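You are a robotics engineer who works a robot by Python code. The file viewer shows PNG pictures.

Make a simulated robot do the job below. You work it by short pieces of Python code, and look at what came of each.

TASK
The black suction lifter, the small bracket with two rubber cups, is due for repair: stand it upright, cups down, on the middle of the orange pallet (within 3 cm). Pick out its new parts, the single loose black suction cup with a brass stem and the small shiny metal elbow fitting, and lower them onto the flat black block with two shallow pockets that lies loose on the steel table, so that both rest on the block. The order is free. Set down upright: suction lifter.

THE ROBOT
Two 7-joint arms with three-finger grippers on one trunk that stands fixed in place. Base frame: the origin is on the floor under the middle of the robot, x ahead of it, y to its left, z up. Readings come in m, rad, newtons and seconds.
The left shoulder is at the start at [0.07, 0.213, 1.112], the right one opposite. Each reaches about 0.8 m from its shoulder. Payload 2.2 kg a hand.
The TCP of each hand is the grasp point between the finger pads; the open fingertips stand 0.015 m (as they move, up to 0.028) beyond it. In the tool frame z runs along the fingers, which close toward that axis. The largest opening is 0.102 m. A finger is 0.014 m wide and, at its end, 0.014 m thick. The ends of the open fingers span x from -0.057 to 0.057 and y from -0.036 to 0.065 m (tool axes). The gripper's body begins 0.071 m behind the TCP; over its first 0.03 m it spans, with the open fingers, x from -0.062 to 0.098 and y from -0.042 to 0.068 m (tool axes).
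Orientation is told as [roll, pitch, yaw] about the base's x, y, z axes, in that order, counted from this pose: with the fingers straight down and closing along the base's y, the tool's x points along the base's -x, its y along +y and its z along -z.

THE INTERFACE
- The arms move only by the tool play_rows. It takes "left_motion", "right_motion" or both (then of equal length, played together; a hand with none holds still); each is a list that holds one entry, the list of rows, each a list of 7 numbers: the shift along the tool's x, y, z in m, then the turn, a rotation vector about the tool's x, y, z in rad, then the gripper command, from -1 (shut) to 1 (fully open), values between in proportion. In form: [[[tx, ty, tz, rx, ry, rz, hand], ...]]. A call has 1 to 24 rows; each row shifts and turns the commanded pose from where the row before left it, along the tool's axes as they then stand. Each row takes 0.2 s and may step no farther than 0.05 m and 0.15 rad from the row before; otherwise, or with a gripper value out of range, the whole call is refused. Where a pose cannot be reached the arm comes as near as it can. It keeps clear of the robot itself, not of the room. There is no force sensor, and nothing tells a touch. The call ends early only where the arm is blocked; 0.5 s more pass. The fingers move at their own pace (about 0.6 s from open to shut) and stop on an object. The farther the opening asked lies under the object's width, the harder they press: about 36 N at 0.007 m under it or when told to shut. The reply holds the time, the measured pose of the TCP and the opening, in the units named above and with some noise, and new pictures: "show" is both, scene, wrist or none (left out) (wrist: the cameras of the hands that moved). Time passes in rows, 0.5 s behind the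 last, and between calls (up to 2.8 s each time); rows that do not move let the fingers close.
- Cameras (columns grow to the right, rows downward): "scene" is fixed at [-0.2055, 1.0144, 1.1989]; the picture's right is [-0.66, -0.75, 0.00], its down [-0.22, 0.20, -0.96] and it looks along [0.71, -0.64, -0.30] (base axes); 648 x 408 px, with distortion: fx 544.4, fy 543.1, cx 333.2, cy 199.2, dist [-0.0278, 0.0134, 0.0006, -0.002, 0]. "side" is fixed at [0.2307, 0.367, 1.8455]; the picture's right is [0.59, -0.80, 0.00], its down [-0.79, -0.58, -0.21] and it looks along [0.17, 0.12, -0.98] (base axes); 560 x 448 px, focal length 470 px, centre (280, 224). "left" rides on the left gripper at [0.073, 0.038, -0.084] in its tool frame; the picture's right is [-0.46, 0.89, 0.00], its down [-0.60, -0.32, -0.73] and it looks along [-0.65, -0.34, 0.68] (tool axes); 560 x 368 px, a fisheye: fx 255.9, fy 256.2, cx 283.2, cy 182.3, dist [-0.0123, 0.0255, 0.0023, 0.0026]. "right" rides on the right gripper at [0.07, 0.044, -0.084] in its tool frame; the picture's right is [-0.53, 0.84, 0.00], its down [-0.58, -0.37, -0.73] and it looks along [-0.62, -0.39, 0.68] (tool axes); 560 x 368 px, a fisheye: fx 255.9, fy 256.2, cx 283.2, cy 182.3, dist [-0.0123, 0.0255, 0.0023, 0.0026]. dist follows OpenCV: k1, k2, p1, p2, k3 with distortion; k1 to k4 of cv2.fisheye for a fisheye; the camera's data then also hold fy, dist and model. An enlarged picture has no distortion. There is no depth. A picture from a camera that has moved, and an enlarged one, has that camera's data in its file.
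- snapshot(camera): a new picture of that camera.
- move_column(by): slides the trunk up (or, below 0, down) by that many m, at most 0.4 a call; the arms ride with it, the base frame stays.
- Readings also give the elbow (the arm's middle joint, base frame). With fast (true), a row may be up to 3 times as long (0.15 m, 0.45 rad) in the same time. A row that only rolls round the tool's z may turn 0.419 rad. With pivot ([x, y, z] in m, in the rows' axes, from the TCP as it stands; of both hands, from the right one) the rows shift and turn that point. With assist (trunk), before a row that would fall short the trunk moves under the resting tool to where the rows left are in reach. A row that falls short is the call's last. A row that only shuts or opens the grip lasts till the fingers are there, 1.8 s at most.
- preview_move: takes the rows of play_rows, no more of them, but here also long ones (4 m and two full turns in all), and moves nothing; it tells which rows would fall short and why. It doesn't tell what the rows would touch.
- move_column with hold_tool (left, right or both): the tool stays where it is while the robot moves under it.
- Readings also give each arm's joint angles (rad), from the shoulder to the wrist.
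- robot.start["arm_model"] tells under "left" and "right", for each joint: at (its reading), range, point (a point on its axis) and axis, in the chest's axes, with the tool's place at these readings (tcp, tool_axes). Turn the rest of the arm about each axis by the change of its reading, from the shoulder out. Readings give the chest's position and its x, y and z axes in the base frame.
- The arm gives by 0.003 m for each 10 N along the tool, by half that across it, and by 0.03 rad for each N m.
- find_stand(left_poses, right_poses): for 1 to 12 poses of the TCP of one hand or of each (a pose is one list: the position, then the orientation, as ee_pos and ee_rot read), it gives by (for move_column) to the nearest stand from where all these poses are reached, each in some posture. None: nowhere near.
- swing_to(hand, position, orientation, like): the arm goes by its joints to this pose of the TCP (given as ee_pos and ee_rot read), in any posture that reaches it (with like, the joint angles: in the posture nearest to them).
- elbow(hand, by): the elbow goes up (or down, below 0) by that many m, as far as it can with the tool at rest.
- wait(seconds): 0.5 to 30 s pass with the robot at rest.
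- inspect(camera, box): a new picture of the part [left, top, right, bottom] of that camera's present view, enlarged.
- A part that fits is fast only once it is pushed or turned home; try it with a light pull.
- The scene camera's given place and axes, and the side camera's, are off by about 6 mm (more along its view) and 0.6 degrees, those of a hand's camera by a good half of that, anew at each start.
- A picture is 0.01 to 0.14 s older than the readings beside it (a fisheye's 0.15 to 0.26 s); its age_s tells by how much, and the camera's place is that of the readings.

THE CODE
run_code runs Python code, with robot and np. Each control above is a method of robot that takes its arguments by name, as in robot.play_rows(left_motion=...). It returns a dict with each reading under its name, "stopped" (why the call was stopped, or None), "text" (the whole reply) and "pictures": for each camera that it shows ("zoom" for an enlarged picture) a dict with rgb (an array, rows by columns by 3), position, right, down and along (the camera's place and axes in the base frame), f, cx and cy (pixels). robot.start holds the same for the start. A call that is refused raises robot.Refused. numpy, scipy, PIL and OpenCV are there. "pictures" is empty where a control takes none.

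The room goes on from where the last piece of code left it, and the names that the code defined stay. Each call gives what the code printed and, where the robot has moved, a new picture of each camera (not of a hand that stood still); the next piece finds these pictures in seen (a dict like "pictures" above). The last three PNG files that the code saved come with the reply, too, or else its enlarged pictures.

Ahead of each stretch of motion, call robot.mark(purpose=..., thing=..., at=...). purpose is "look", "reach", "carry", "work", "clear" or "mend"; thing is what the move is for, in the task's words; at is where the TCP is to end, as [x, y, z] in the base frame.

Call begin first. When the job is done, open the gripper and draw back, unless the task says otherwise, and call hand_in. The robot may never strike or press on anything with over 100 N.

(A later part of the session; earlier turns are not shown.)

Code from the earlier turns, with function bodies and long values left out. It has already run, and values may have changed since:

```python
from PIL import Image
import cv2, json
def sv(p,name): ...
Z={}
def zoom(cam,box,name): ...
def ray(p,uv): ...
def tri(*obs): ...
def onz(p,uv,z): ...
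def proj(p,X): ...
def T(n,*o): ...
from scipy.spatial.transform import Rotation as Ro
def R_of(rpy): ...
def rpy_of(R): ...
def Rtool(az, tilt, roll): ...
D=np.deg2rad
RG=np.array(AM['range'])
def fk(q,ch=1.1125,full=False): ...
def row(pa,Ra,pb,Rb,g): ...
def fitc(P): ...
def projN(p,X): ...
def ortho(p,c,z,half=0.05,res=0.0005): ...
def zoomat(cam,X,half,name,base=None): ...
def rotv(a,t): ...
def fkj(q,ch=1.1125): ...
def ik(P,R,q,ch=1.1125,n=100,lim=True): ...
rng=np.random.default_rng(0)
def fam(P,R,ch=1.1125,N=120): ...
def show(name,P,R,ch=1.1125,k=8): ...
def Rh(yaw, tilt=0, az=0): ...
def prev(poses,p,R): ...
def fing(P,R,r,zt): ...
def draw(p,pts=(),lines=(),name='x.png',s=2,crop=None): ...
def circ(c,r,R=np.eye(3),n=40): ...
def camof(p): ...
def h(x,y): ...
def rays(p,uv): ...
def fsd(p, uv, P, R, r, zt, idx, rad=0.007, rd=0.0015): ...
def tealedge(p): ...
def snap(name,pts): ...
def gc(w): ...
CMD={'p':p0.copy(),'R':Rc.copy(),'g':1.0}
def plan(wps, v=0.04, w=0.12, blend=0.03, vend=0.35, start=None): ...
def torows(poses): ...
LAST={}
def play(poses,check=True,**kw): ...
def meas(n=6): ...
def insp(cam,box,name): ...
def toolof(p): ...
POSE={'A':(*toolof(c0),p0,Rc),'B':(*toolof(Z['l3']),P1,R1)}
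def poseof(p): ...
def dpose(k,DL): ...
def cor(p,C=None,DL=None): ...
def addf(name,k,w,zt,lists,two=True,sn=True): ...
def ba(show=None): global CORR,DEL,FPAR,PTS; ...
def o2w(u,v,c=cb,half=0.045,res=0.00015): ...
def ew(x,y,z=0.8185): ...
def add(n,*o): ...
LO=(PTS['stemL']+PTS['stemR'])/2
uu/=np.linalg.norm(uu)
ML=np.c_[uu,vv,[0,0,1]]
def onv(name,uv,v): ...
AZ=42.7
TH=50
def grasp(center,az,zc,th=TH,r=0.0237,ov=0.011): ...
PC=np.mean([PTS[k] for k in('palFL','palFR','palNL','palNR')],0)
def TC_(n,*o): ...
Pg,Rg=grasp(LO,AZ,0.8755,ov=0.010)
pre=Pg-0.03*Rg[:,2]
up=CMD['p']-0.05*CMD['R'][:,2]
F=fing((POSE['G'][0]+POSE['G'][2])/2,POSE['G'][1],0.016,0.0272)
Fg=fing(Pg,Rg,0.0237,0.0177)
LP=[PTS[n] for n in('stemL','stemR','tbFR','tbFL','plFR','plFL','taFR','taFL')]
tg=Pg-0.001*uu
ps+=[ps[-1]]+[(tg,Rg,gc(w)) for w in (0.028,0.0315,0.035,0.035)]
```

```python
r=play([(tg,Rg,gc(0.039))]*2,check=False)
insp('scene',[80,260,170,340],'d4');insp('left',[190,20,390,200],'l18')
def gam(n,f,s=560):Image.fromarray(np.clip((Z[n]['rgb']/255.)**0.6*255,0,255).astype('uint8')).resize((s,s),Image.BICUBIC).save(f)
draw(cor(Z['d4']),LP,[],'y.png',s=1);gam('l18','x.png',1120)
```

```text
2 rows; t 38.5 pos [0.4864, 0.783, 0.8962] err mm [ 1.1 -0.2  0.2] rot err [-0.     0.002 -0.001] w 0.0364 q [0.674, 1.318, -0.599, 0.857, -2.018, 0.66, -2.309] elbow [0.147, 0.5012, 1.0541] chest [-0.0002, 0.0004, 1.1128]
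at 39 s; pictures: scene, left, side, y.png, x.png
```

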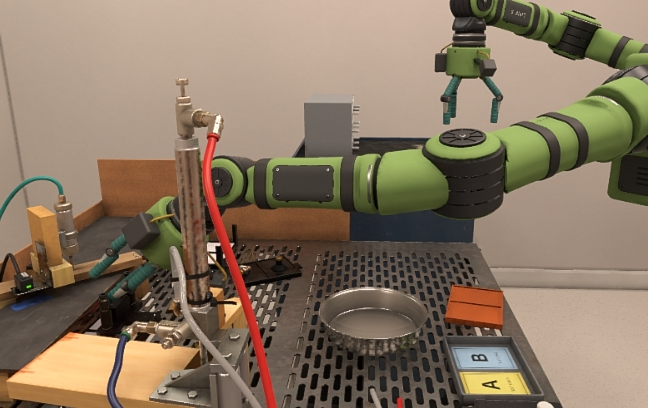

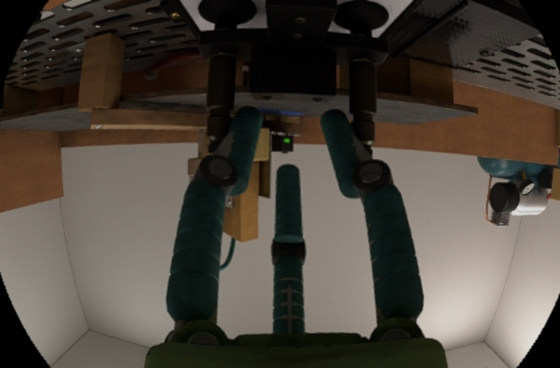

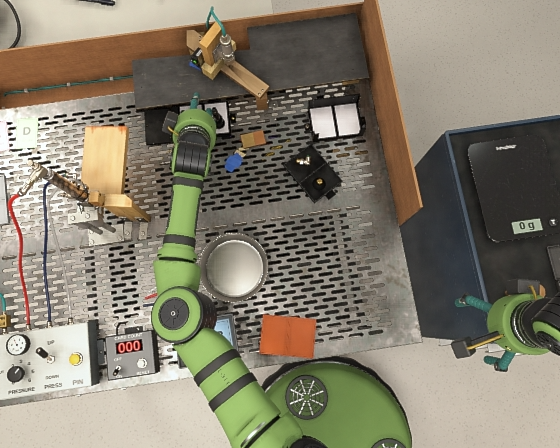

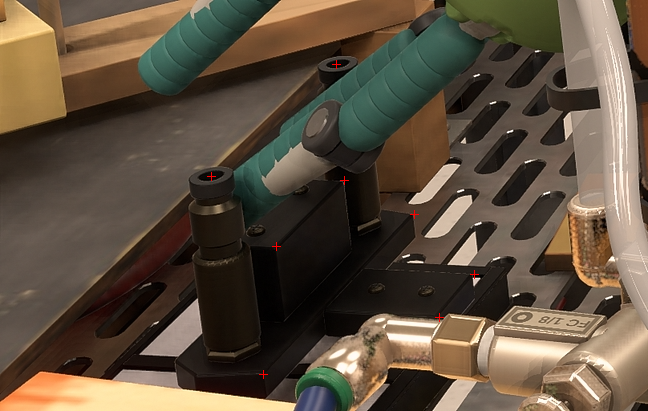

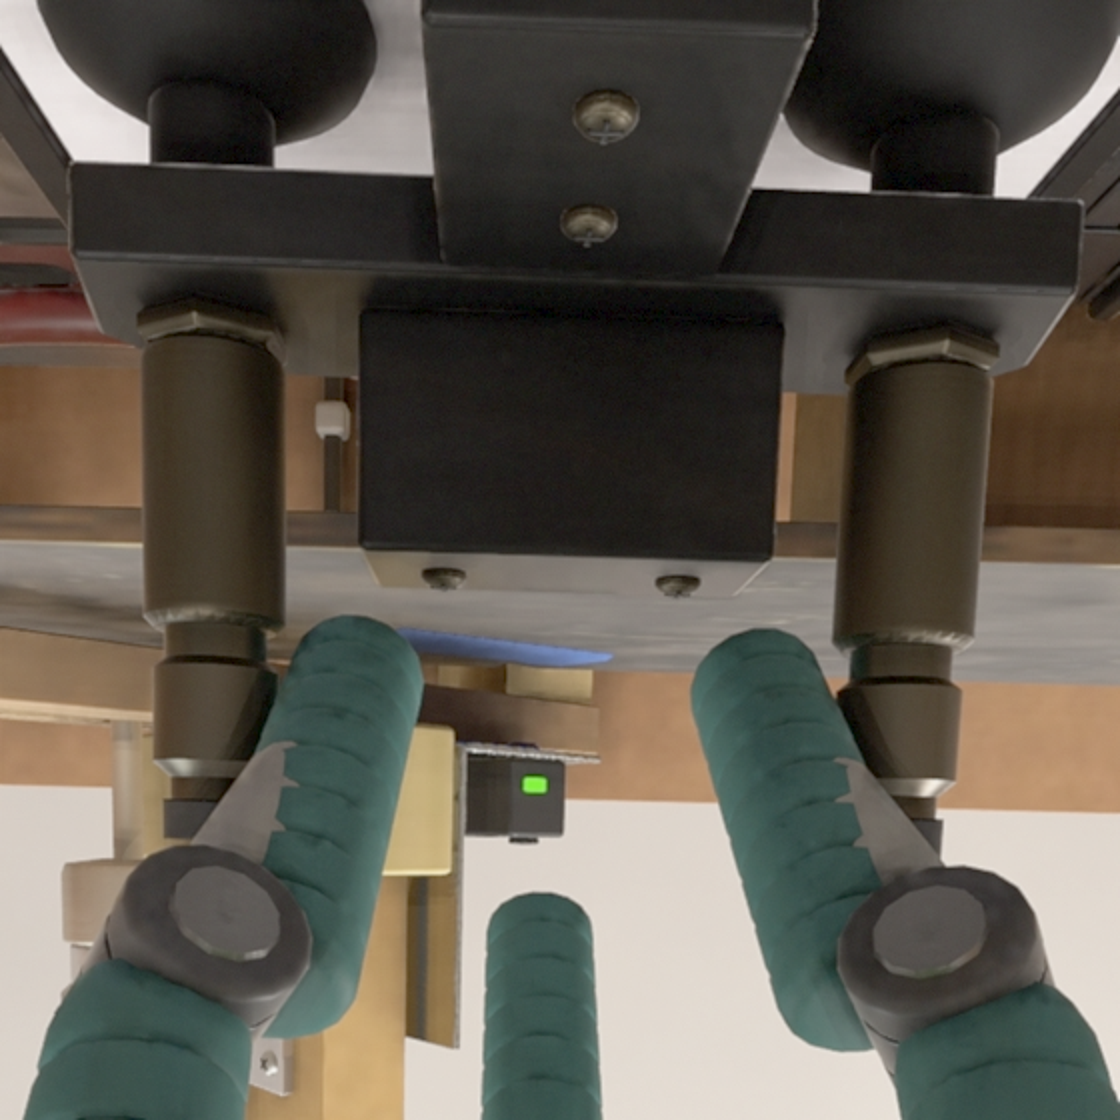

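```python
r=play([(tg,Rg,gc(0.044))]*2,check=False)
insp('left',[190,20,390,200],'l19');gam('l19','x.png',1120)
```

```text
2 rows; t 39.3 pos [0.4859, 0.7825, 0.8961] err mm [ 0.6 -0.7  0.1] rot err [-0.     0.002 -0.001] w 0.0414 q [0.668, 1.321, -0.599, 0.866, -2.018, 0.66, -2.3] elbow [0.1428, 0.5022, 1.0586] chest [-0.0001, 0.0004, 1.1128]
at 39 s; pictures: scene, left, side, x.png
```

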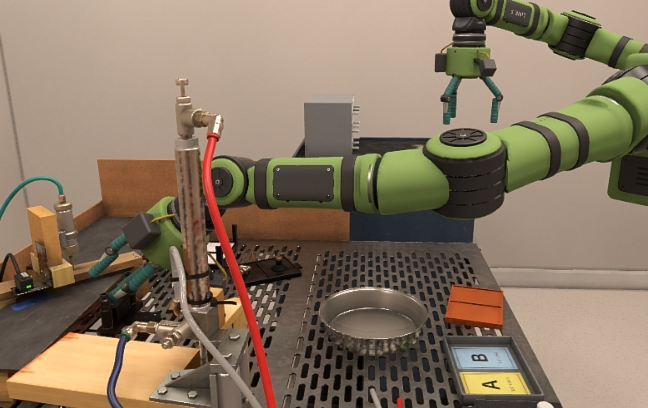

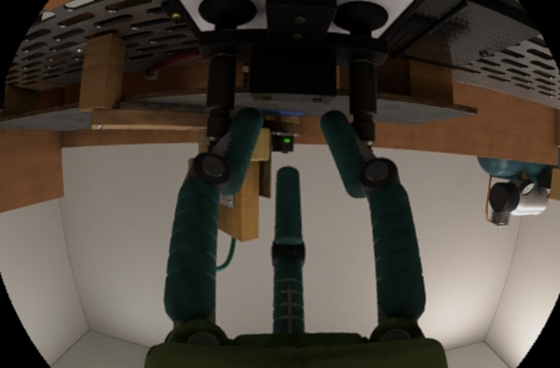

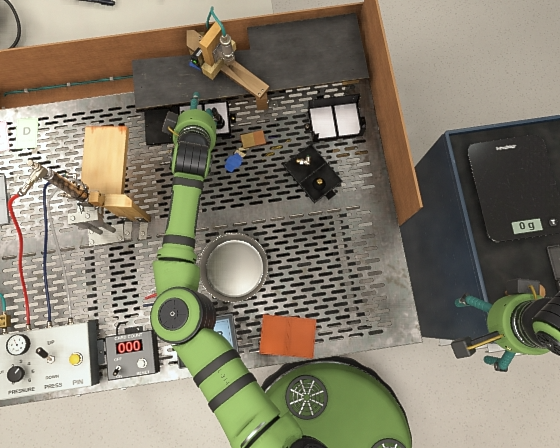

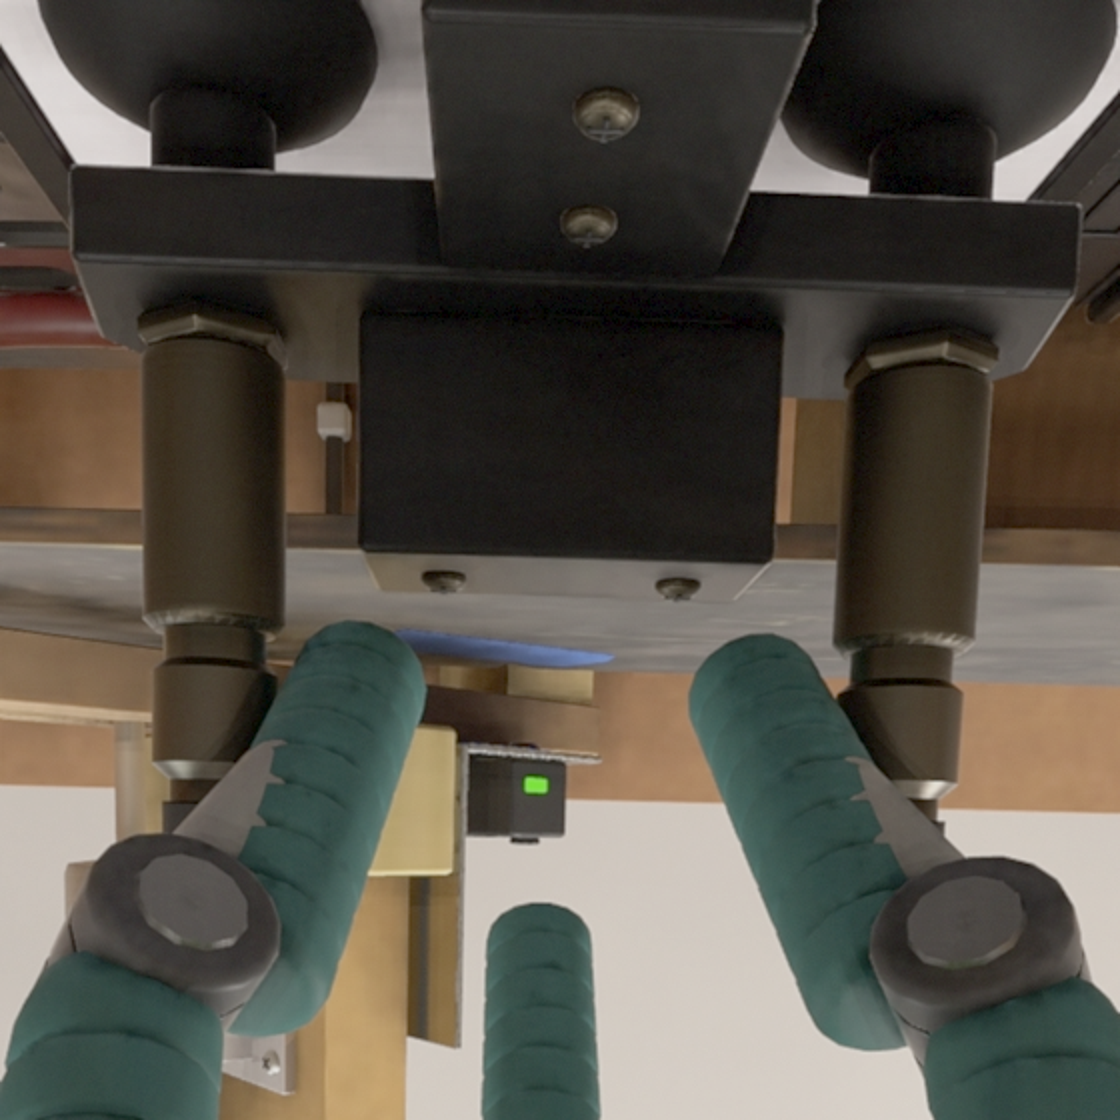

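```python
g=CMD['g'];tl=tg+[0,0,0.008]
robot.mark(purpose='carry',thing='black suction lifter',at=[0.212,0.337,0.889])
r=play([(tg+[0,0,0.003],Rg,g),(tl,Rg,g),(tl,Rg,g)],check=False)
insp('left',[190,0,390,200],'l20');insp('scene',[80,260,170,340],'d5');gam('l20','x.png',1120);draw(cor(Z['d5']),[p+[0,0,0.008] for p in LP],[],'y.png',s=2)
```

```text
3 rows; t 40.2 pos [0.4862, 0.7836, 0.9036] err mm [ 0.9  0.4 -0.4] rot err [-0.     0.002 -0.001] w 0.0414 q [0.689, 1.323, -0.595, 0.86, -2.016, 0.679, -2.318] elbow [0.1461, 0.5023, 1.0592] chest [-0.0001, 0.0005, 1.1128]
at 40 s; pictures: scene, left, side, x.png, y.png
```

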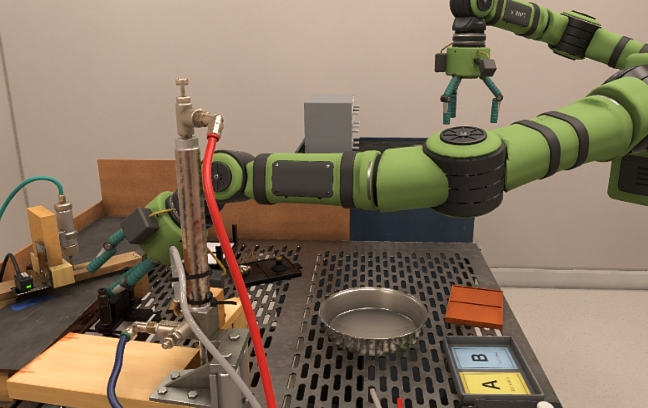

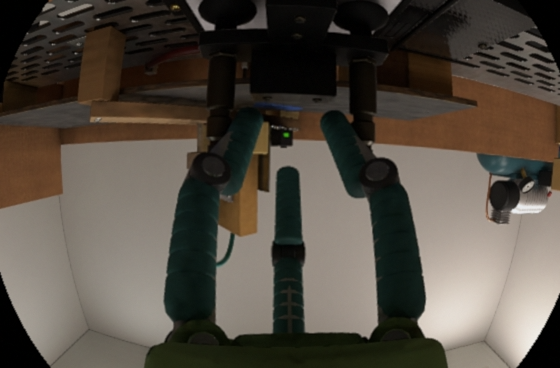

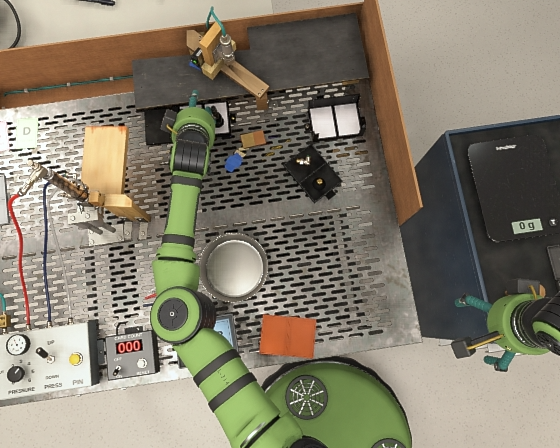

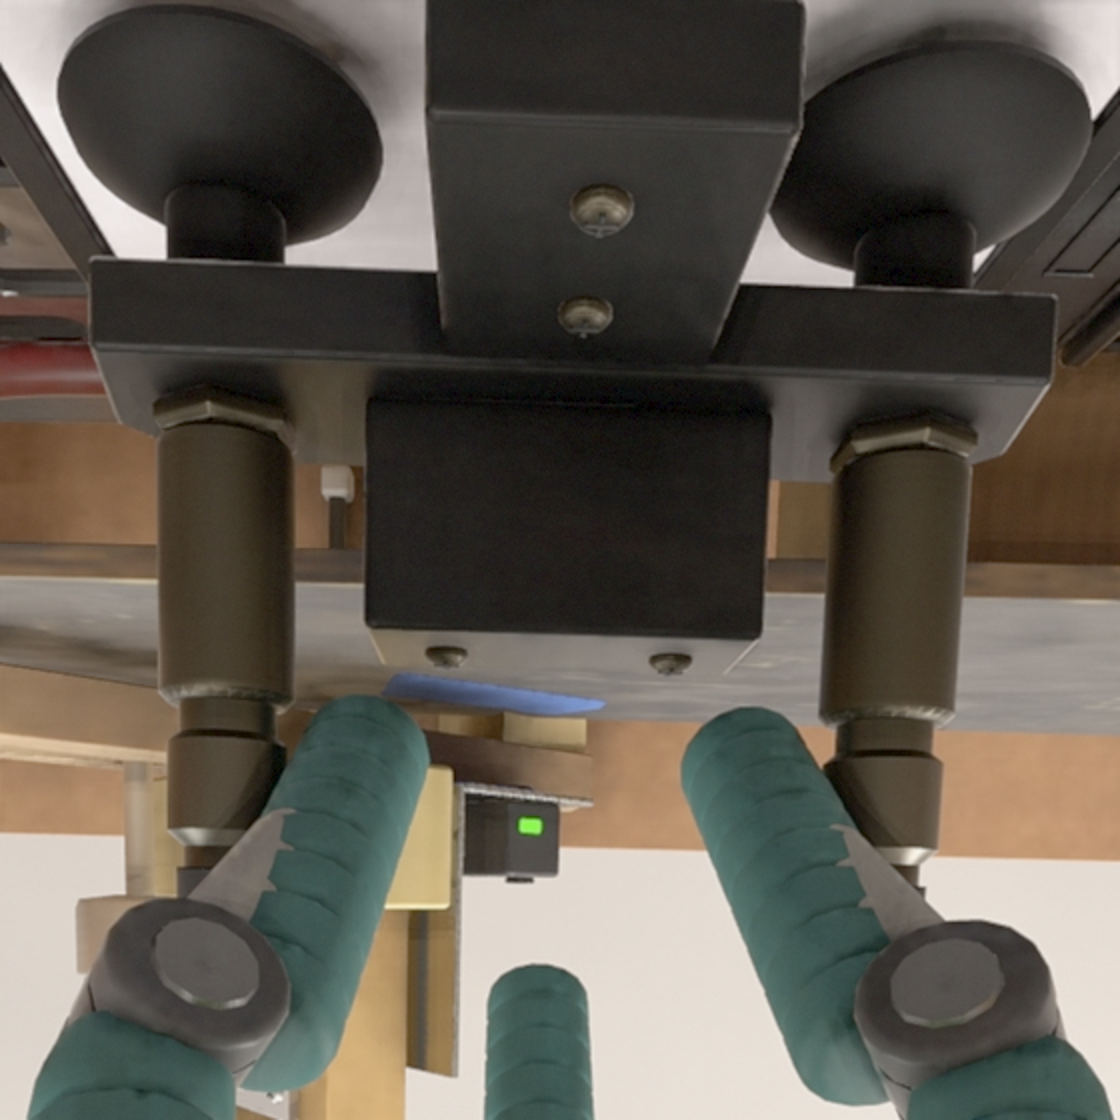

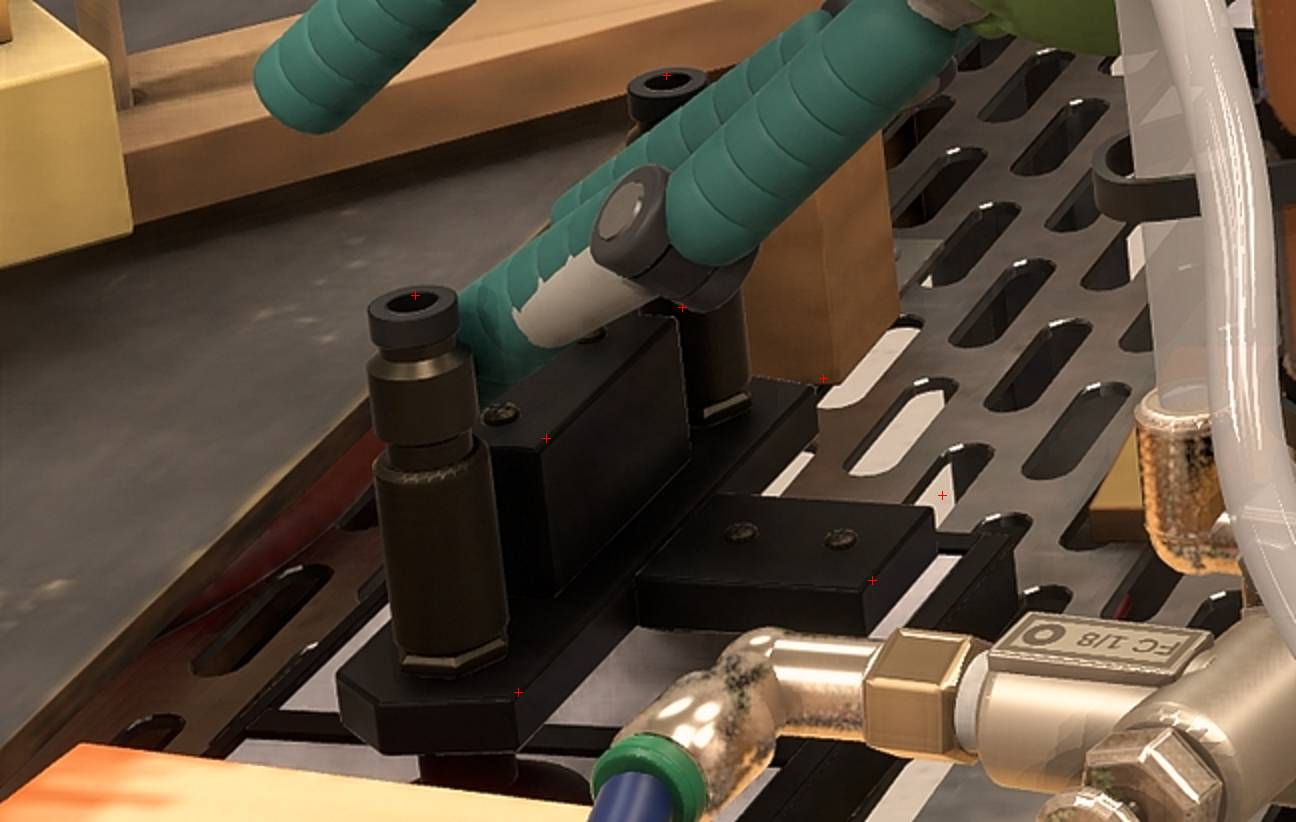

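```python
r=robot.wait(seconds=1.0);print(r['t'],r['left_gripper_width'])
insp('left',[190,0,390,200],'l21')
def shift(a,b,box):
    A=cv2.cvtColor(Z[a]['rgb'],cv2.COLOR_RGB2GRAY).astype(np.float32)**0.6;B=cv2.cvtColor(Z[b]['rgb'],cv2.COLOR_RGB2GRAY).astype(np.float32)**0.6
    x0,y0,x1,y1=box;m=12;c=cv2.matchTemplate(B[y0-m:y1+m,x0-m:x1+m],A[y0:y1,x0:x1],cv2.TM_CCOEFF_NORMED);j,i=np.unravel_index(c.argmax(),c.shape)
    f=lambda a,b,c:(a-c)/(2*(a-2*b+c))
    if 0<i<2*m and 0<j<2*m: return round(i-m+f(*c[j,i-1:i+2]),2),round(j-m+f(*c[j-1:j+2,i]),2),round(float(c.max()),2)
    return i-m,j-m,float(c.max())
BX=[(280,85,322,125),(275,140,312,175),(76,190,148,220),(415,205,490,232)]
print([shift('l20','l21',b) for b in BX],'px, about 4.5 px per mm')
# where the lifter sits in the tool
OFF=Rg.T@(np.r_[LO[:2],0.8115]-tg);print(OFF)
def place(az,zb):
    R=Rh(az+30,TH,az);c=PC[:2]+0.005*np.array([np.cos(D(31)),np.sin(D(31))]);return np.r_[c,zb]-R@OFF,R
for up in (0.18,0.22,0.26):
  for az in (8,14,20):
    Pp,Rq=place(az,0.8045);s0={'p':CMD['p'].copy(),'R':Rg,'g':g}
    ps=plan([(Pp+[0.02,0.035,0.075-up],Rq,g),(Pp-[0,0,up],Rq,g)],v=0.035,blend=0.04)
    print(up,az,len(ps),robot.preview_move(left_motion=[torows(ps)[:24]])['text'][:160])
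```

```text
41.2 0.0414
[(np.float64(-0.01), np.float64(0.0), 0.99), (np.float64(0.0), np.float64(-0.0), 0.99), (np.float64(-0.02), np.float64(-0.02), 0.98), (np.float64(0.01), np.float64(0.02), 0.99)] px, about 4.5 px per mm
[0.0532 0.0296 0.0588]
0.18 8 19 every row is in reach
0.18 14 19 left hand would fall short: row 15 (row 15: joint 4 at its end (1 is at the shoulder); short by 0.023 m and 0.017 rad; another posture of the arm reaches the la
0.18 20 19 left hand would fall short: row 14, 15 (row 14: joint 4 at its end (1 is at the shoulder); short by 0.013 m and 0.0 rad; another posture of the arm reaches the 
0.22 8 19 every row is in reach
0.22 14 19 every row is in reach
0.22 20 19 every row is in reach
0.26 8 20 every row is in reach
0.26 14 20 every row is in reach
0.26 20 20 every row is in reach
at 41 s; pictures: scene, side, 235_zoom.png
```

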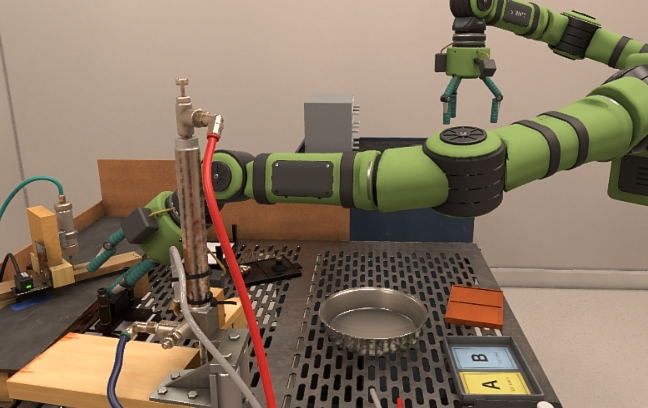

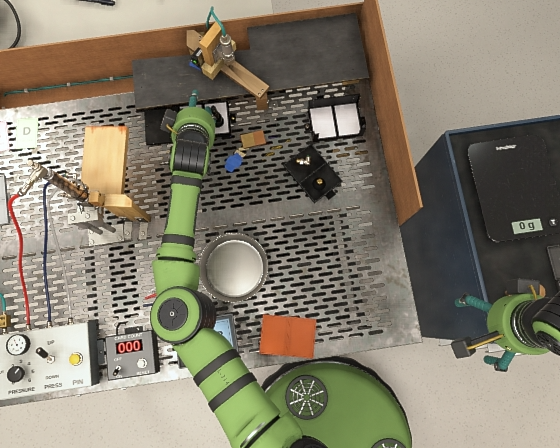

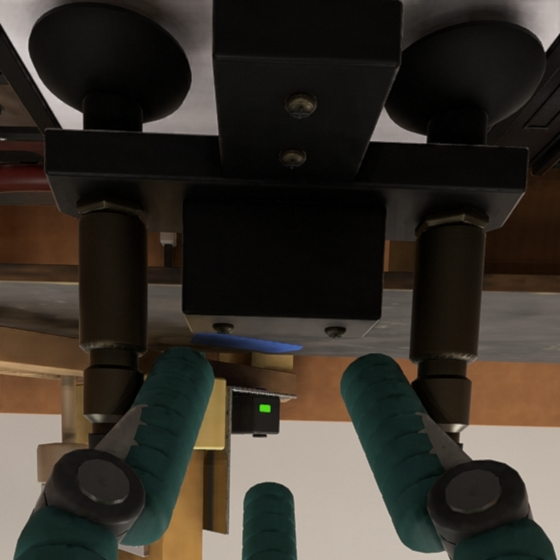

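```python
qn=np.array(LAST['left_joint angles'])
def sim(poses,q,chs):
    out=[]
    for (P,R,_),ch in zip(poses,chs):
        q2,e,pts=ik(P,R,q,ch);out.append((q2,np.abs(q2-q).max(),e,pts[3]));q=q2
    return out
for mid,azm in (([0.385,0.60,0.945],28),([0.40,0.58,0.945],20),([0.42,0.62,0.94],30)):
  for up,az in ((0.22,12),(0.25,12),(0.25,18)):
    Pp,Rq=place(az,0.8045);Rm=Rh(azm+30,TH,azm);mid=np.array(mid);dz=np.array([0,0,up])
    a=[(CMD['p']+[-0.005,-0.008,0.03],Rg),(mid,Rm),(mid-dz,Rm),(Pp+[0.015,0.025,0.06]-dz,Rq),(Pp-dz,Rq),(Pp-dz-0.05*Rq[:,2],Rq),(Pp-dz-0.05*Rq[:,2]+[0,0,0.06],Rq)]
    print(mid,azm,up,az,prev(a,CMD['p'],CMD['R'])[:200])
mid=np.array([0.40,0.58,0.945]);Rm=Rh(50,TH,20);Pp,Rq=place(12,0.8045)
A_=plan([(CMD['p']+[-0.005,-0.008,0.03],Rg,g),(mid,Rm,g)],v=0.03);B_=[(mid,Rm,g)]*6;C_=plan([(Pp+[0.015,0.025,0.06],Rq,g),(Pp,Rq,g)],v=0.025,start={'p':mid,'R':Rm,'g':g})
for q,dq,e,el in sim(A_+B_+C_,qn,[1.1128]*len(A_)+list(1.1128+np.linspace(0.04,0.25,6))+[1.3628]*len(C_)):print(np.round(q,2),round(dq,2),round(e,4),np.round(el,2))
```

```text
[0.385 0.6   0.945] 28 0.22 12 left hand would fall short: row 6, 7 (row 6: joint 1, 7 at its end (1 is at the shoulder); short by 0.015 m and 0.0 rad; another posture of the arm reaches the last pose; with assist the robot looks f
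[0.385 0.6   0.945] 28 0.25 12 left hand would fall short: row 7 (row 7: joint 1, 7 at its end (1 is at the shoulder); short by 0.062 m and 0.0 rad; another posture of the arm reaches the last pose; with assist the robot looks for 
[0.385 0.6   0.945] 28 0.25 18 left hand would fall short: row 7 (row 7: joint 1, 7 at its end (1 is at the shoulder); short by 0.036 m and 0.0 rad; another posture of the arm reaches the last pose; with assist the robot looks for 
[0.4   0.58  0.945] 20 0.22 12 left hand would fall short: row 6, 7 (row 6: joint 1, 7 at its end (1 is at the shoulder); short by 0.015 m and 0.0 rad; another posture of the arm reaches the last pose; with assist the robot looks f
[0.4   0.58  0.945] 20 0.25 12 left hand would fall short: row 6, 7 (row 6: joint 1, 7 at its end (1 is at the shoulder); short by 0.004 m and 0.0 rad; another posture of the arm reaches the last pose; with assist the robot looks f
[0.4   0.58  0.945] 20 0.25 18 left hand would fall short: row 7 (row 7: joint 1, 7 at its end (1 is at the shoulder); short by 0.035 m and 0.0 rad; another posture of the arm reaches the last pose; with assist the robot looks for 
[0.42 0.62 0.94] 30 0.22 12 left hand would fall short: row 6, 7 (row 6: joint 1, 7 at its end (1 is at the shoulder); short by 0.015 m and 0.0 rad; another posture of the arm reaches the last pose; with assist the robot looks f
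[0.42 0.62 0.94] 30 0.25 12 left hand would fall short: row 6, 7 (row 6: joint 1, 7 at its end (1 is at the shoulder); short by 0.004 m and 0.0 rad; another posture of the arm reaches the last pose; with assist the robot looks f
[0.42 0.62 0.94] 30 0.25 18 left hand would fall short: row 7 (row 7: joint 1, 7 at its end (1 is at the shoulder); short by 0.035 m and 0.0 rad; another posture of the arm reaches the last pose; with assist the robot looks for 
[ 0.67  1.37 -0.59  0.92 -2.01  0.7  -2.27] 0.06 0.0 [0.14 0.51 1.07]
[ 0.61  1.44 -0.6   1.03 -2.    0.71 -2.19] 0.11 0.0 [0.12 0.51 1.08]
[ 0.45  1.6  -0.64  1.23 -1.91  0.6  -2.05] 0.2 0.0 [0.09 0.52 1.12]
[ 0.37  1.75 -0.73  1.4  -1.89  0.47 -1.91] 0.17 0.0 [0.08 0.51 1.15]
[ 0.37  1.86 -0.83  1.55 -1.94  0.39 -1.77] 0.15 0.0 [0.06 0.51 1.18]
[ 0.42  1.94 -0.92  1.68 -2.04  0.33 -1.65] 0.13 0.0 [0.05 0.5  1.2 ]
[ 0.49  1.99 -1.    1.8  -2.15  0.31 -1.56] 0.12 0.0 [0.04 0.5  1.21]
[ 0.56  2.04 -1.07  1.91 -2.23  0.3  -1.51] 0.11 0.0 [0.02 0.49 1.22]
[ 0.61  2.07 -1.11  1.98 -2.27  0.3  -1.49] 0.07 0.0 [0.01 0.49 1.22]
[ 0.63  2.08 -1.13  2.02 -2.29  0.3  -1.48] 0.04 0.0 [0.01 0.49 1.22]
[ 0.79  1.99 -1.32  1.99 -2.49  0.33 -1.39] 0.19 0.0 [0.01 0.5  1.23]
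[ 0.95  1.9  -1.53  1.94 -2.71  0.34 -1.25] 0.22 0.0 [0.01 0.51 1.24]
[ 1.28  1.83 -1.9   1.88 -2.86  0.35 -1.19] 0.36 0.0 [0.02 0.51 1.24]
[ 1.9   1.86 -2.49  1.79 -2.86  0.35 -1.34] 0.62 0.0 [0.01 0.51 1.23]
[ 2.2   1.95 -2.57  1.72 -2.86  0.32 -1.43] 0.3 0.1194 [0.01 0.5  1.24]
[ 2.79  2.57 -2.57  1.56 -2.35  0.65 -2.81] 1.38 0.0286 [0.01 0.39 1.13]
[ 2.75  2.57 -2.57  1.6  -2.36  0.64 -2.78] 0.04 0.0327 [-0.    0.39  1.13]
[ 2.68  2.57 -2.57  1.67 -2.39  0.62 -2.72] 0.07 0.0396 [-0.02  0.39  1.13]
[ 2.58  2.57 -2.57  1.76 -2.43  0.59 -2.63] 0.09 0.049 [-0.04  0.39  1.14]
[ 2.5   2.57 -2.57  1.84 -2.49  0.56 -2.54] 0.09 0.0591 [-0.06  0.39  1.15]
[ 2.41  2.57 -2.57  1.92 -2.57  0.53 -2.45] 0.1 0.0702 [-0.07  0.39  1.16]
[ 2.33  2.57 -2.57  1.99 -2.66  0.49 -2.34] 0.11 0.0826 [-0.09  0.39  1.18]
[ 2.25  2.57 -2.57  2.06 -2.77  0.47 -2.22] 0.12 0.0967 [-0.1   0.39  1.19]
[ 2.19  2.57 -2.57  2.12 -2.86  0.45 -2.14] 0.09 0.1107 [-0.12  0.39  1.2 ]
[ 2.16  2.57 -2.57  2.19 -2.86  0.45 -2.17] 0.06 0.1246 [-0.12  0.39  1.21]
[ 2.13  2.57 -2.57  2.25 -2.86  0.45 -2.2 ] 0.06 0.1427 [-0.12  0.39  1.21]
[ 2.1   2.57 -2.57  2.31 -2.86  0.45 -2.25] 0.06 0.1647 [-0.13  0.39  1.22]
[ 2.07  2.57 -2.57  2.37 -2.86  0.44 -2.31] 0.06 0.1918 [-0.13  0.39  1.22]
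[ 2.09  2.57 -2.57  2.38 -2.86  0.42 -2.39] 0.08 0.2334 [-0.13  0.39  1.22]
[ 2.13  2.57 -2.57  2.38 -2.86  0.41 -2.48] 0.09 0.2781 [-0.12  0.39  1.21]
[ 2.15  2.57 -2.57  2.38 -2.86  0.39 -2.55] 0.07 0.3101 [-0.12  0.39  1.21]
[ 2.16  2.57 -2.57  2.38 -2.86  0.39 -2.58] 0.04 0.328 [-0.12  0.39  1.21]
at 41 s; pictures: scene, side
```

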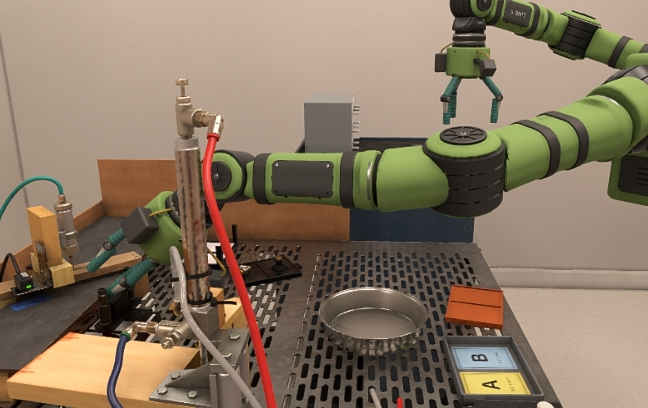

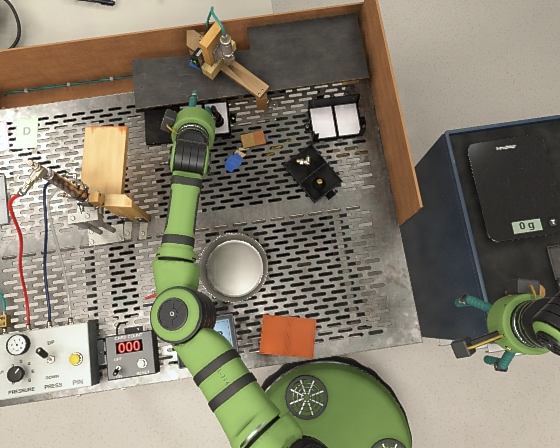

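```python
import matplotlib
```

```text
Traceback (most recent call last):
  File "code45", line 2, in <module>
    import matplotlib
ModuleNotFoundError: No module named 'matplotlib'
at 41 s; pictures: none, as the robot has not moved
```

```python
SH=np.array([0.07,0.2133])
def manifold(P,R,ch,N=60):
    out=[]
    for _ in range(N):
        q,e,pts=ik(np.array(P),R,rng.uniform(RG[:,0],RG[:,1]),ch,40)
        if e<1e-4: out.append((q,pts[3]))
    return out
for az in (0,12,25):
    Pp,Rq=place(az,0.8045);o=manifold(Pp,Rq,1.3628,200)
    o=[x for x in o if x[0][1]<1.7 and x[0][0]<1.5];o.sort(key=lambda x:(x[0][5]>0,x[0][0]));print('az',az,'wrist',Pp-0.2135*Rq[:,2])
    kept=[]
    for x in o:
        if all(np.abs(x[0]-y[0]).max()>0.45 for y in kept): kept.append(x);print('  ',np.round(x[0],2),np.round(x[1],2))
```

```text
az 0 wrist [0.0531 0.3417 1.0262]
   [-1.11  0.66  0.    2.01 -1.16 -0.26  2.29] [-0.13  0.4   1.23]
   [-1.1   0.5   0.11  2.01 -0.77 -0.12  1.8 ] [-0.15  0.36  1.22]
   [-1.09  0.44  0.15  2.01 -0.21 -0.09  1.19] [-0.16  0.34  1.21]
   [-1.07  0.37  0.2   2.01  0.53 -0.1   0.4 ] [-0.16  0.33  1.2 ]
   [-0.98  0.07  0.4   2.01  1.23 -0.39 -0.5 ] [-0.16  0.24  1.17]
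   [-0.8   1.19 -0.67  2.01 -1.2  -0.84  2.73] [-0.01  0.49  1.26]
   [-0.73 -0.31  0.76  2.01  1.2  -0.85 -0.79] [-0.11  0.14  1.13]
   [ 0.24  1.3  -1.9   2.01 -1.09 -1.16  2.9 ] [0.09 0.5  1.26]
   [ 0.61 -0.33  2.35  2.01  0.45 -1.93 -1.7 ] [0.22 0.13 1.11]
   [-1.11  0.65  0.01  2.01  1.98  0.26 -0.86] [-0.13  0.4   1.23]
   [-1.09  0.45  0.14  2.01  2.79  0.09 -1.8 ] [-0.16  0.35  1.21]
   [-1.08  0.39  0.18  2.01 -2.86  0.09 -2.47] [-0.16  0.33  1.21]
   [-1.07  0.33  0.22  2.01 -2.37  0.12 -3.  ] [-0.16  0.32  1.2 ]
   [-1.05  0.27  0.26  2.01 -2.13  0.18  3.  ] [-0.17  0.3   1.2 ]
   [-0.94  1.11 -0.47  2.01  1.92  0.74 -0.47] [-0.03  0.48  1.26]
   [-0.57  1.27 -0.96  2.01  1.97  0.94 -0.36] [0.02 0.49 1.26]
   [-0.19  1.31 -1.41  2.01  2.01  1.05 -0.3 ] [0.05 0.5  1.26]
   [ 0.3   1.29 -1.98  2.01  2.06  1.18 -0.23] [0.09 0.5  1.26]
   [ 0.71  1.19 -2.49  2.01  2.13  1.33 -0.14] [0.14 0.49 1.25]
   [ 0.72 -0.21  2.5   2.01 -2.86  1.99  1.26] [0.25 0.17 1.12]
az 12 wrist [0.0566 0.3064 1.0262]
   [-1.07  0.48  0.01  2.06 -0.91 -0.37  2.01] [-0.15  0.35  1.21]
   [-1.05  0.3   0.13  2.06 -0.58 -0.24  1.55] [-0.17  0.31  1.2 ]
   [-1.03  0.15  0.23  2.06  0.06 -0.2   0.81] [-0.17  0.26  1.18]
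   [-1.    0.05  0.29  2.06  0.49 -0.23  0.31] [-0.17  0.24  1.18]
   [-0.93 -0.13  0.43  2.06  0.9  -0.36 -0.23] [-0.16  0.19  1.16]
   [-0.9   1.   -0.49  2.06 -1.06 -0.87  2.55] [-0.05  0.46  1.23]
   [-0.55  1.18 -0.96  2.06 -1.01 -1.09  2.71] [0.01 0.48 1.24]
   [-0.15  1.24 -1.45  2.06 -0.96 -1.23  2.81] [0.06 0.49 1.24]
   [ 0.29  1.22 -1.95  2.06 -0.91 -1.36  2.9 ] [0.1  0.49 1.24]
   [ 0.7  -0.37  2.48  2.06  0.53 -1.81 -1.65] [0.24 0.12 1.13]
   [-1.05  0.26  0.15  2.06  2.7   0.22 -1.76] [-0.17  0.3   1.19]
   [-1.02  0.1   0.26  2.06 -2.86  0.21 -2.58] [-0.17  0.25  1.18]
   [-1.    0.85 -0.29  2.06  2.07  0.72 -0.71] [-0.09  0.43  1.23]
   [-0.9  -0.2   0.49  2.06 -2.16  0.44  2.78] [-0.15  0.17  1.16]
   [-0.65  1.15 -0.83  2.06  2.12  1.05 -0.46] [-0.    0.48  1.24]
   [-0.18  1.24 -1.4   2.06  2.18  1.22 -0.34] [0.05 0.49 1.24]
   [ 0.46  1.19 -2.16  2.06  2.27  1.41 -0.19] [0.12 0.48 1.23]
az 25 wrist [0.0686 0.2699 1.0262]
   [-1.01  0.31  0.    2.09 -0.86 -0.53  1.92] [-0.16  0.3   1.19]
   [-0.99  0.05  0.17  2.09 -0.55 -0.35  1.42] [-0.17  0.23  1.17]
   [-0.9  -0.25  0.39  2.09  0.33 -0.31  0.33] [-0.15  0.15  1.16]
   [-0.82  0.9  -0.54  2.09 -0.93 -1.06  2.49] [-0.06  0.44  1.21]
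   [-0.24  1.14 -1.29  2.09 -0.82 -1.38  2.77] [0.04 0.48 1.21]
   [ 0.15  1.15 -1.75  2.09 -0.75 -1.5   2.89] [0.09 0.48 1.21]
   [-1.01  0.28  0.02  2.09  2.3   0.51 -1.26] [-0.16  0.3   1.18]
   [-0.98 -0.02  0.21  2.09  2.75  0.32 -1.92] [-0.16  0.21  1.17]
   [-0.91 -0.24  0.37  2.09 -2.86  0.3  -2.75] [-0.15  0.15  1.16]
   [-0.38  1.12 -1.12  2.09  2.3   1.33 -0.42] [0.02 0.47 1.21]
   [ 0.04  1.15 -1.62  2.09  2.37  1.47 -0.29] [0.07 0.48 1.21]
   [ 0.49  1.09 -2.16  2.09  2.48  1.61 -0.12] [0.13 0.47 1.21]
at 41 s; pictures: none, as the robot has not moved
```

```python
for mid,azm in (([0.43,0.68,0.945],36),):
  for up in (0.22,0.25):
   for az in (2,8,14,20):
    Pp,Rq=place(az,0.8045);Rm=Rh(azm+30,TH,azm);mid=np.array(mid);dz=np.array([0,0,up])
    a=[(CMD['p']+[-0.005,-0.008,0.03],Rg),(mid,Rm),(mid-dz,Rm),(Pp+[0.04,0.065,0.058]-dz,Rq),(Pp+[0,0,0.025]-dz,Rq),(Pp-dz,Rq),(Pp-dz+[0,0,0.04],Rq),(Pp-dz+[0.0,0.04,0.10],Rq)]
    print(mid,azm,up,az,prev(a,CMD['p'],CMD['R'])[:150])
Rm=Rh(66,TH,36);A_=plan([(CMD['p']+[-0.003,-0.005,0.03],Rg,g),(mid,Rm,g)],v=0.025);B_=[(mid,Rm,g)]*6
for q,dq,e,el in sim(A_+B_,qn,[1.1128]*len(A_)+list(1.1128+np.linspace(0.04,0.24,6))):print(np.round(q,2),round(dq,2),round(e,4),np.round(el,2))
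```

```text
[0.43  0.68  0.945] 36 0.22 2 left hand would fall short: row 8 (row 8: joint 1, 7 at its end (1 is at the shoulder); short by 0.073 m and 0.0 rad; another posture of the arm reach
[0.43  0.68  0.945] 36 0.22 8 every row is in reach
[0.43  0.68  0.945] 36 0.22 14 every row is in reach
[0.43  0.68  0.945] 36 0.22 20 every row is in reach
[0.43  0.68  0.945] 36 0.25 2 left hand would fall short: row 8 (row 8: joint 1, 7 at its end (1 is at the shoulder); short by 0.047 m and 0.0 rad; another posture of the arm reach
[0.43  0.68  0.945] 36 0.25 8 every row is in reach
[0.43  0.68  0.945] 36 0.25 14 every row is in reach
[0.43  0.68  0.945] 36 0.25 20 every row is in reach
[ 0.68  1.35 -0.59  0.9  -2.01  0.7  -2.29] 0.04 0.0 [0.14 0.5  1.06]
[ 0.66  1.4  -0.59  0.97 -2.01  0.72 -2.24] 0.06 0.0 [0.13 0.51 1.07]
[ 0.55  1.51 -0.61  1.12 -1.97  0.68 -2.12] 0.15 0.0 [0.11 0.51 1.1 ]
[ 0.44  1.64 -0.67  1.28 -1.94  0.59 -1.96] 0.16 0.0 [0.09 0.52 1.13]
[ 0.4   1.76 -0.75  1.42 -1.96  0.51 -1.81] 0.15 0.0 [0.08 0.51 1.15]
[ 0.4   1.84 -0.82  1.53 -2.02  0.47 -1.68] 0.13 0.0 [0.06 0.51 1.18]
[ 0.42  1.89 -0.87  1.61 -2.07  0.45 -1.59] 0.08 0.0 [0.06 0.51 1.19]
[ 0.44  1.91 -0.89  1.65 -2.1   0.44 -1.55] 0.04 0.0 [0.05 0.51 1.19]
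[ 0.47  1.83 -0.99  1.63 -2.29  0.42 -1.42] 0.18 0.0 [0.06 0.51 1.21]
[ 0.52  1.75 -1.08  1.58 -2.47  0.39 -1.27] 0.18 0.0 [0.07 0.51 1.23]
[ 0.55  1.67 -1.18  1.52 -2.66  0.36 -1.11] 0.19 0.0 [0.08 0.52 1.24]
[ 0.56  1.58 -1.26  1.44 -2.86  0.34 -0.92] 0.2 0.0 [0.09 0.52 1.26]
[-0.15  1.42 -0.48  1.33 -2.86  0.33 -1.07] 0.78 0.0008 [0.09 0.51 1.25]
[-0.08  1.25 -0.46  1.19 -2.86  0.3  -1.24] 0.17 0.0 [0.09 0.5  1.24]
at 41 s; pictures: scene, side
```

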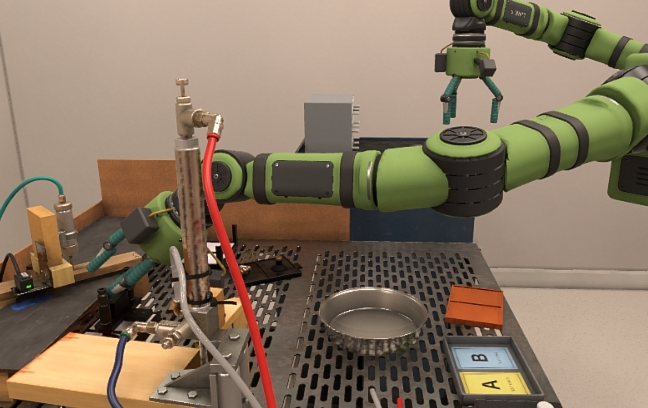

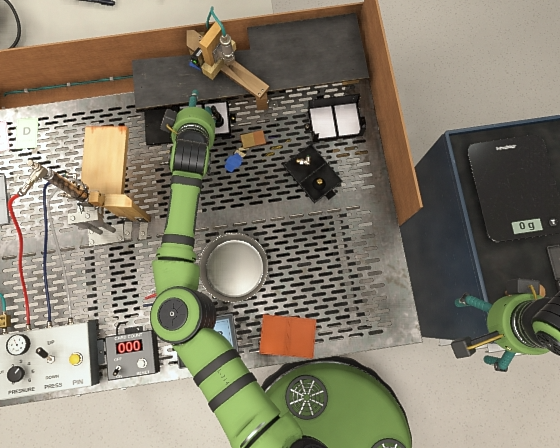

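```python
Pp,Rq=place(14,0.8045)
robot.mark(purpose='carry',thing='black suction lifter',at=list(map(float,Pp)))
r=play(A_)
insp('left',[190,0,390,200],'l22');sh=[shift('l21','l22',b) for b in BX];print(sh)
if r and not r['stopped'] and abs(r['left_gripper_width']-0.0414)<0.001:
    r=robot.move_column(by=0.24,hold_tool='left');LAST.update(r);print(r['text'])
    insp('left',[190,0,390,200],'l23');print([shift('l21','l23',b) for b in BX]);gam('l23','x.png')
```

```text
8 rows; t 43.3 pos [0.4295, 0.6802, 0.9445] err mm [-0.5  0.2 -0.5] rot err [ 0.001 -0.003  0.   ] w 0.0414 q [0.438, 1.911, -0.894, 1.653, -2.112, 0.443, -1.543] elbow [0.055, 0.5048, 1.1914] chest [-0.0002, 0.0005, 1.1125]
[(np.float64(0.12), np.float64(0.52), 0.97), (np.float64(0.11), np.float64(0.4), 0.97), (np.float64(0.09), np.float64(0.28), 0.97), (np.float64(0.03), np.float64(0.42), 0.96)]
t: 46.1
left_ee_pos: [0.4319, 0.6792, 0.9448]
left_ee_rot: [-0.538, -0.727, 1.362]
left_gripper_width: 0.0414
left_joint angles: [0.546, 1.623, -1.216, 1.478, -2.773, 0.349, -1.004]
left_elbow: [0.0869, 0.5182, 1.2494]
left hand out of reach, approached as far as the arm can: row 1
right_ee_pos: [0.4373, 0.0886, 1.1993]
right_ee_rot: [-0.001, 0.0, 0.001]
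right_gripper_width: 0.0994
right_joint angles: [1.901, -0.044, -1.459, 1.271, -1.279, 1.756, -1.782]
right_elbow: [0.3533, -0.1715, 1.3545]
trunk travel left (down, up): [-0.791, 0.149]
chest position: [0.0005, 0.0001, 1.254]
chest axes: [[1.0, 0.0, -0.0001], [0.0, 1.0, -0.0001], [0.0001, 0.0001, 1.0]]
[(np.float64(0.01), np.float64(0.59), 0.98), (np.float64(0.03), np.float64(0.48), 0.97), (np.float64(0.08), np.float64(0.33), 0.96), (np.float64(-0.03), np.float64(0.48), 0.95)]
at 46 s; pictures: scene, right, left, side, x.png
```

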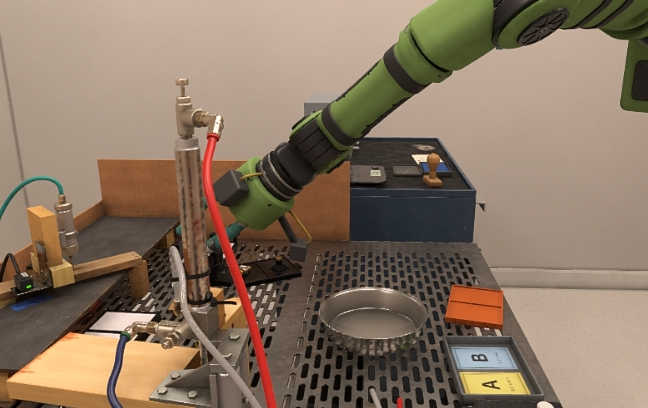

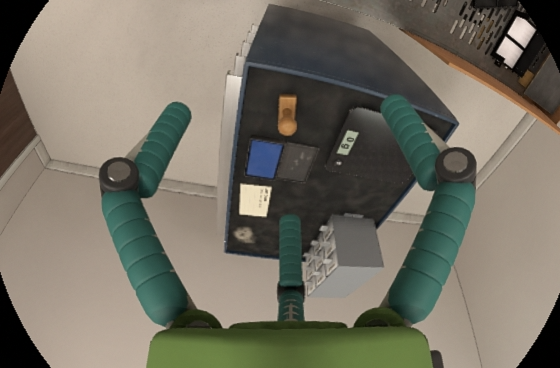

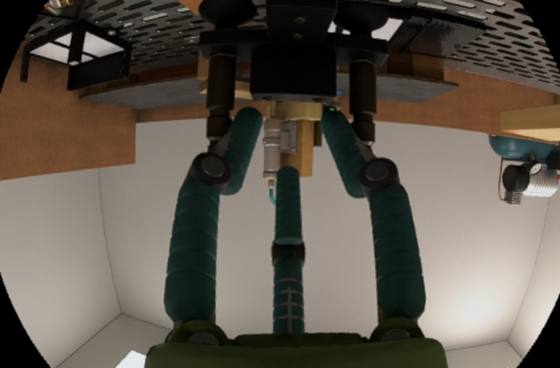

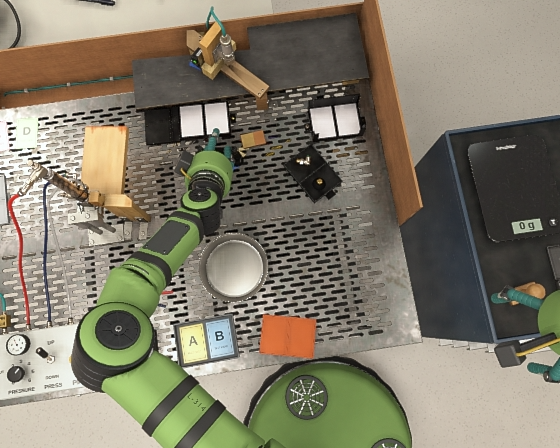

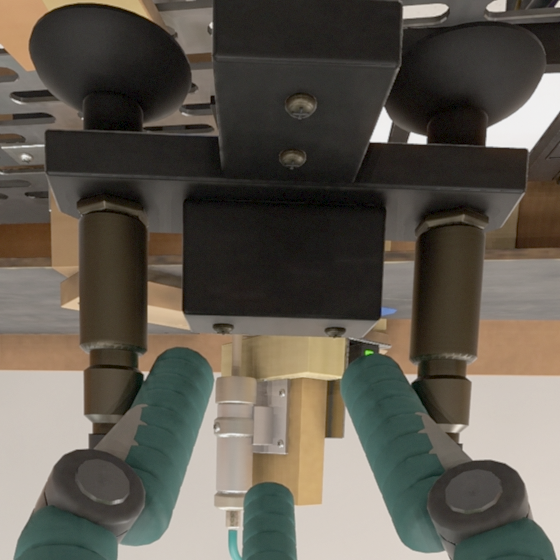

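```python
CMD['p']=np.array([0.4315,0.6793,0.945]);print(Ro.from_matrix(R_of(LAST['left_ee_rot'])@CMD['R'].T).as_rotvec())
for up in (0,0.04,0.07,0.10):
  for az in (2,8,14,20):
    Pp,Rq=place(az,0.8045);dz=np.array([0,0,up])
    ps=plan([(Pp+[0.04,0.06,0.060]-dz,Rq,g),(Pp+[0,0,0.04]-dz,Rq,g),(Pp+[0,0,0.012]-dz,Rq,g)],v=0.028,blend=0.03)
    ex=[(Pp-dz,Rq,g),(Pp-dz+[0,0,0.04],Rq,g),(Pp-dz+[0.0,0.04,0.10],Rq,g)]
    print(up,az,len(ps),robot.preview_move(left_motion=[torows(ps+ex)[:24]])['text'][:170])
```

```text
[ 0.0015 -0.0008  0.0015]
0 2 18 left hand would fall short: row 15, 16, 17, 18, 19, 20, 21 (row 15: joint 2, 4, 5 at its end (1 is at the shoulder); short by 0.019 m and 0.0 rad; the last pose is in rea
0 8 18 left hand would fall short: row 14, 15, 16, 17, 18, 19, 20, 21 (row 14: joint 2, 4, 5 at its end (1 is at the shoulder); short by 0.02 m and 0.0 rad; the last pose is in 
0 14 18 left hand would fall short: row 13, 14, 15, 16, 17, 18, 19, 20, 21 (row 13: joint 2, 4, 5 at its end (1 is at the shoulder); short by 0.025 m and 0.017 rad; the last pose
0 20 18 left hand would fall short: row 12, 13, 14, 15, 16, 17, 18, 19, 20, 21 (row 12: joint 2, 5 at its end (1 is at the shoulder); short by 0.028 m and 0.017 rad; the last pos
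0.04 2 18 left hand would fall short: row 14, 15, 16, 17, 18, 19, 20, 21 (row 14: joint 2, 3 at its end (1 is at the shoulder); short by 0.02 m and 0.0 rad; another posture of the 
0.04 8 18 left hand would fall short: row 13, 14, 15, 16, 17, 18, 19, 20, 21 (row 13: joint 2, 3 at its end (1 is at the shoulder); short by 0.019 m and 0.017 rad; the last pose is
0.04 14 18 left hand would fall short: row 12, 13, 14, 15, 16, 17, 18, 19, 20, 21 (row 12: joint 2, 3, 5 at its end (1 is at the shoulder); short by 0.02 m and 0.017 rad; the last p
0.04 20 18 left hand would fall short: row 11, 12, 13, 14, 15, 16, 17, 18, 19, 20, 21 (row 11: joint 2, 3, 5 at its end (1 is at the shoulder); short by 0.025 m and 0.017 rad; the l
0.07 2 18 left hand would fall short: row 12, 13, 14, 15, 16, 17, 18, 19, 20, 21 (row 12: joint 2, 3 at its end (1 is at the shoulder); short by 0.019 m and 0.035 rad; another post
0.07 8 18 left hand would fall short: row 11, 12, 13, 14, 15, 16, 17, 18, 19, 20, 21 (row 11: joint 2, 3 at its end (1 is at the shoulder); short by 0.014 m and 0.017 rad; another 
0.07 14 18 left hand would fall short: row 9, 10, 11, 12, 13, 14, 15, 16, 17, 18, 19, 20, 21 (row 9: joint 3, 5 at its end (1 is at the shoulder); short by 0.01 m and 0.017 rad; ano
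0.07 20 18 left hand would fall short: row 8, 9, 10, 11, 12, 13, 14, 15, 16, 17, 18, 19, 20, 21 (row 8: joint 3, 5 at its end (1 is at the shoulder); short by 0.01 m and 0.0 rad; th
0.1 2 18 left hand would fall short: row 8, 10, 11, 12, 13, 14, 15, 16, 17, 18, 19, 20, 21 (row 8: joint 3, 5 at its end (1 is at the shoulder); short by 0.019 m and 0.035 rad; an
0.1 8 18 left hand would fall short: row 7, 10, 11, 12, 13, 14, 15, 16, 17, 18, 19, 20, 21 (row 7: joint 3, 5 at its end (1 is at the shoulder); short by 0.01 m and 0.017 rad; ano
0.1 14 18 left hand would fall short: row 6, 7, 8, 9, 10, 11, 12, 13, 14, 15, 16, 17, 18, 19, 20, 21 (row 6: joint 3, 5 at its end (1 is at the shoulder); short by 0.01 m and 0.017
0.1 20 18 left hand would fall short: row 5, 6, 7, 8, 9, 10, 11, 12, 13, 14, 15, 16, 17, 18, 19, 20, 21 (row 5: joint 3, 5 at its end (1 is at the shoulder); short by 0.01 m and 0.
at 46 s; pictures: scene, side
```

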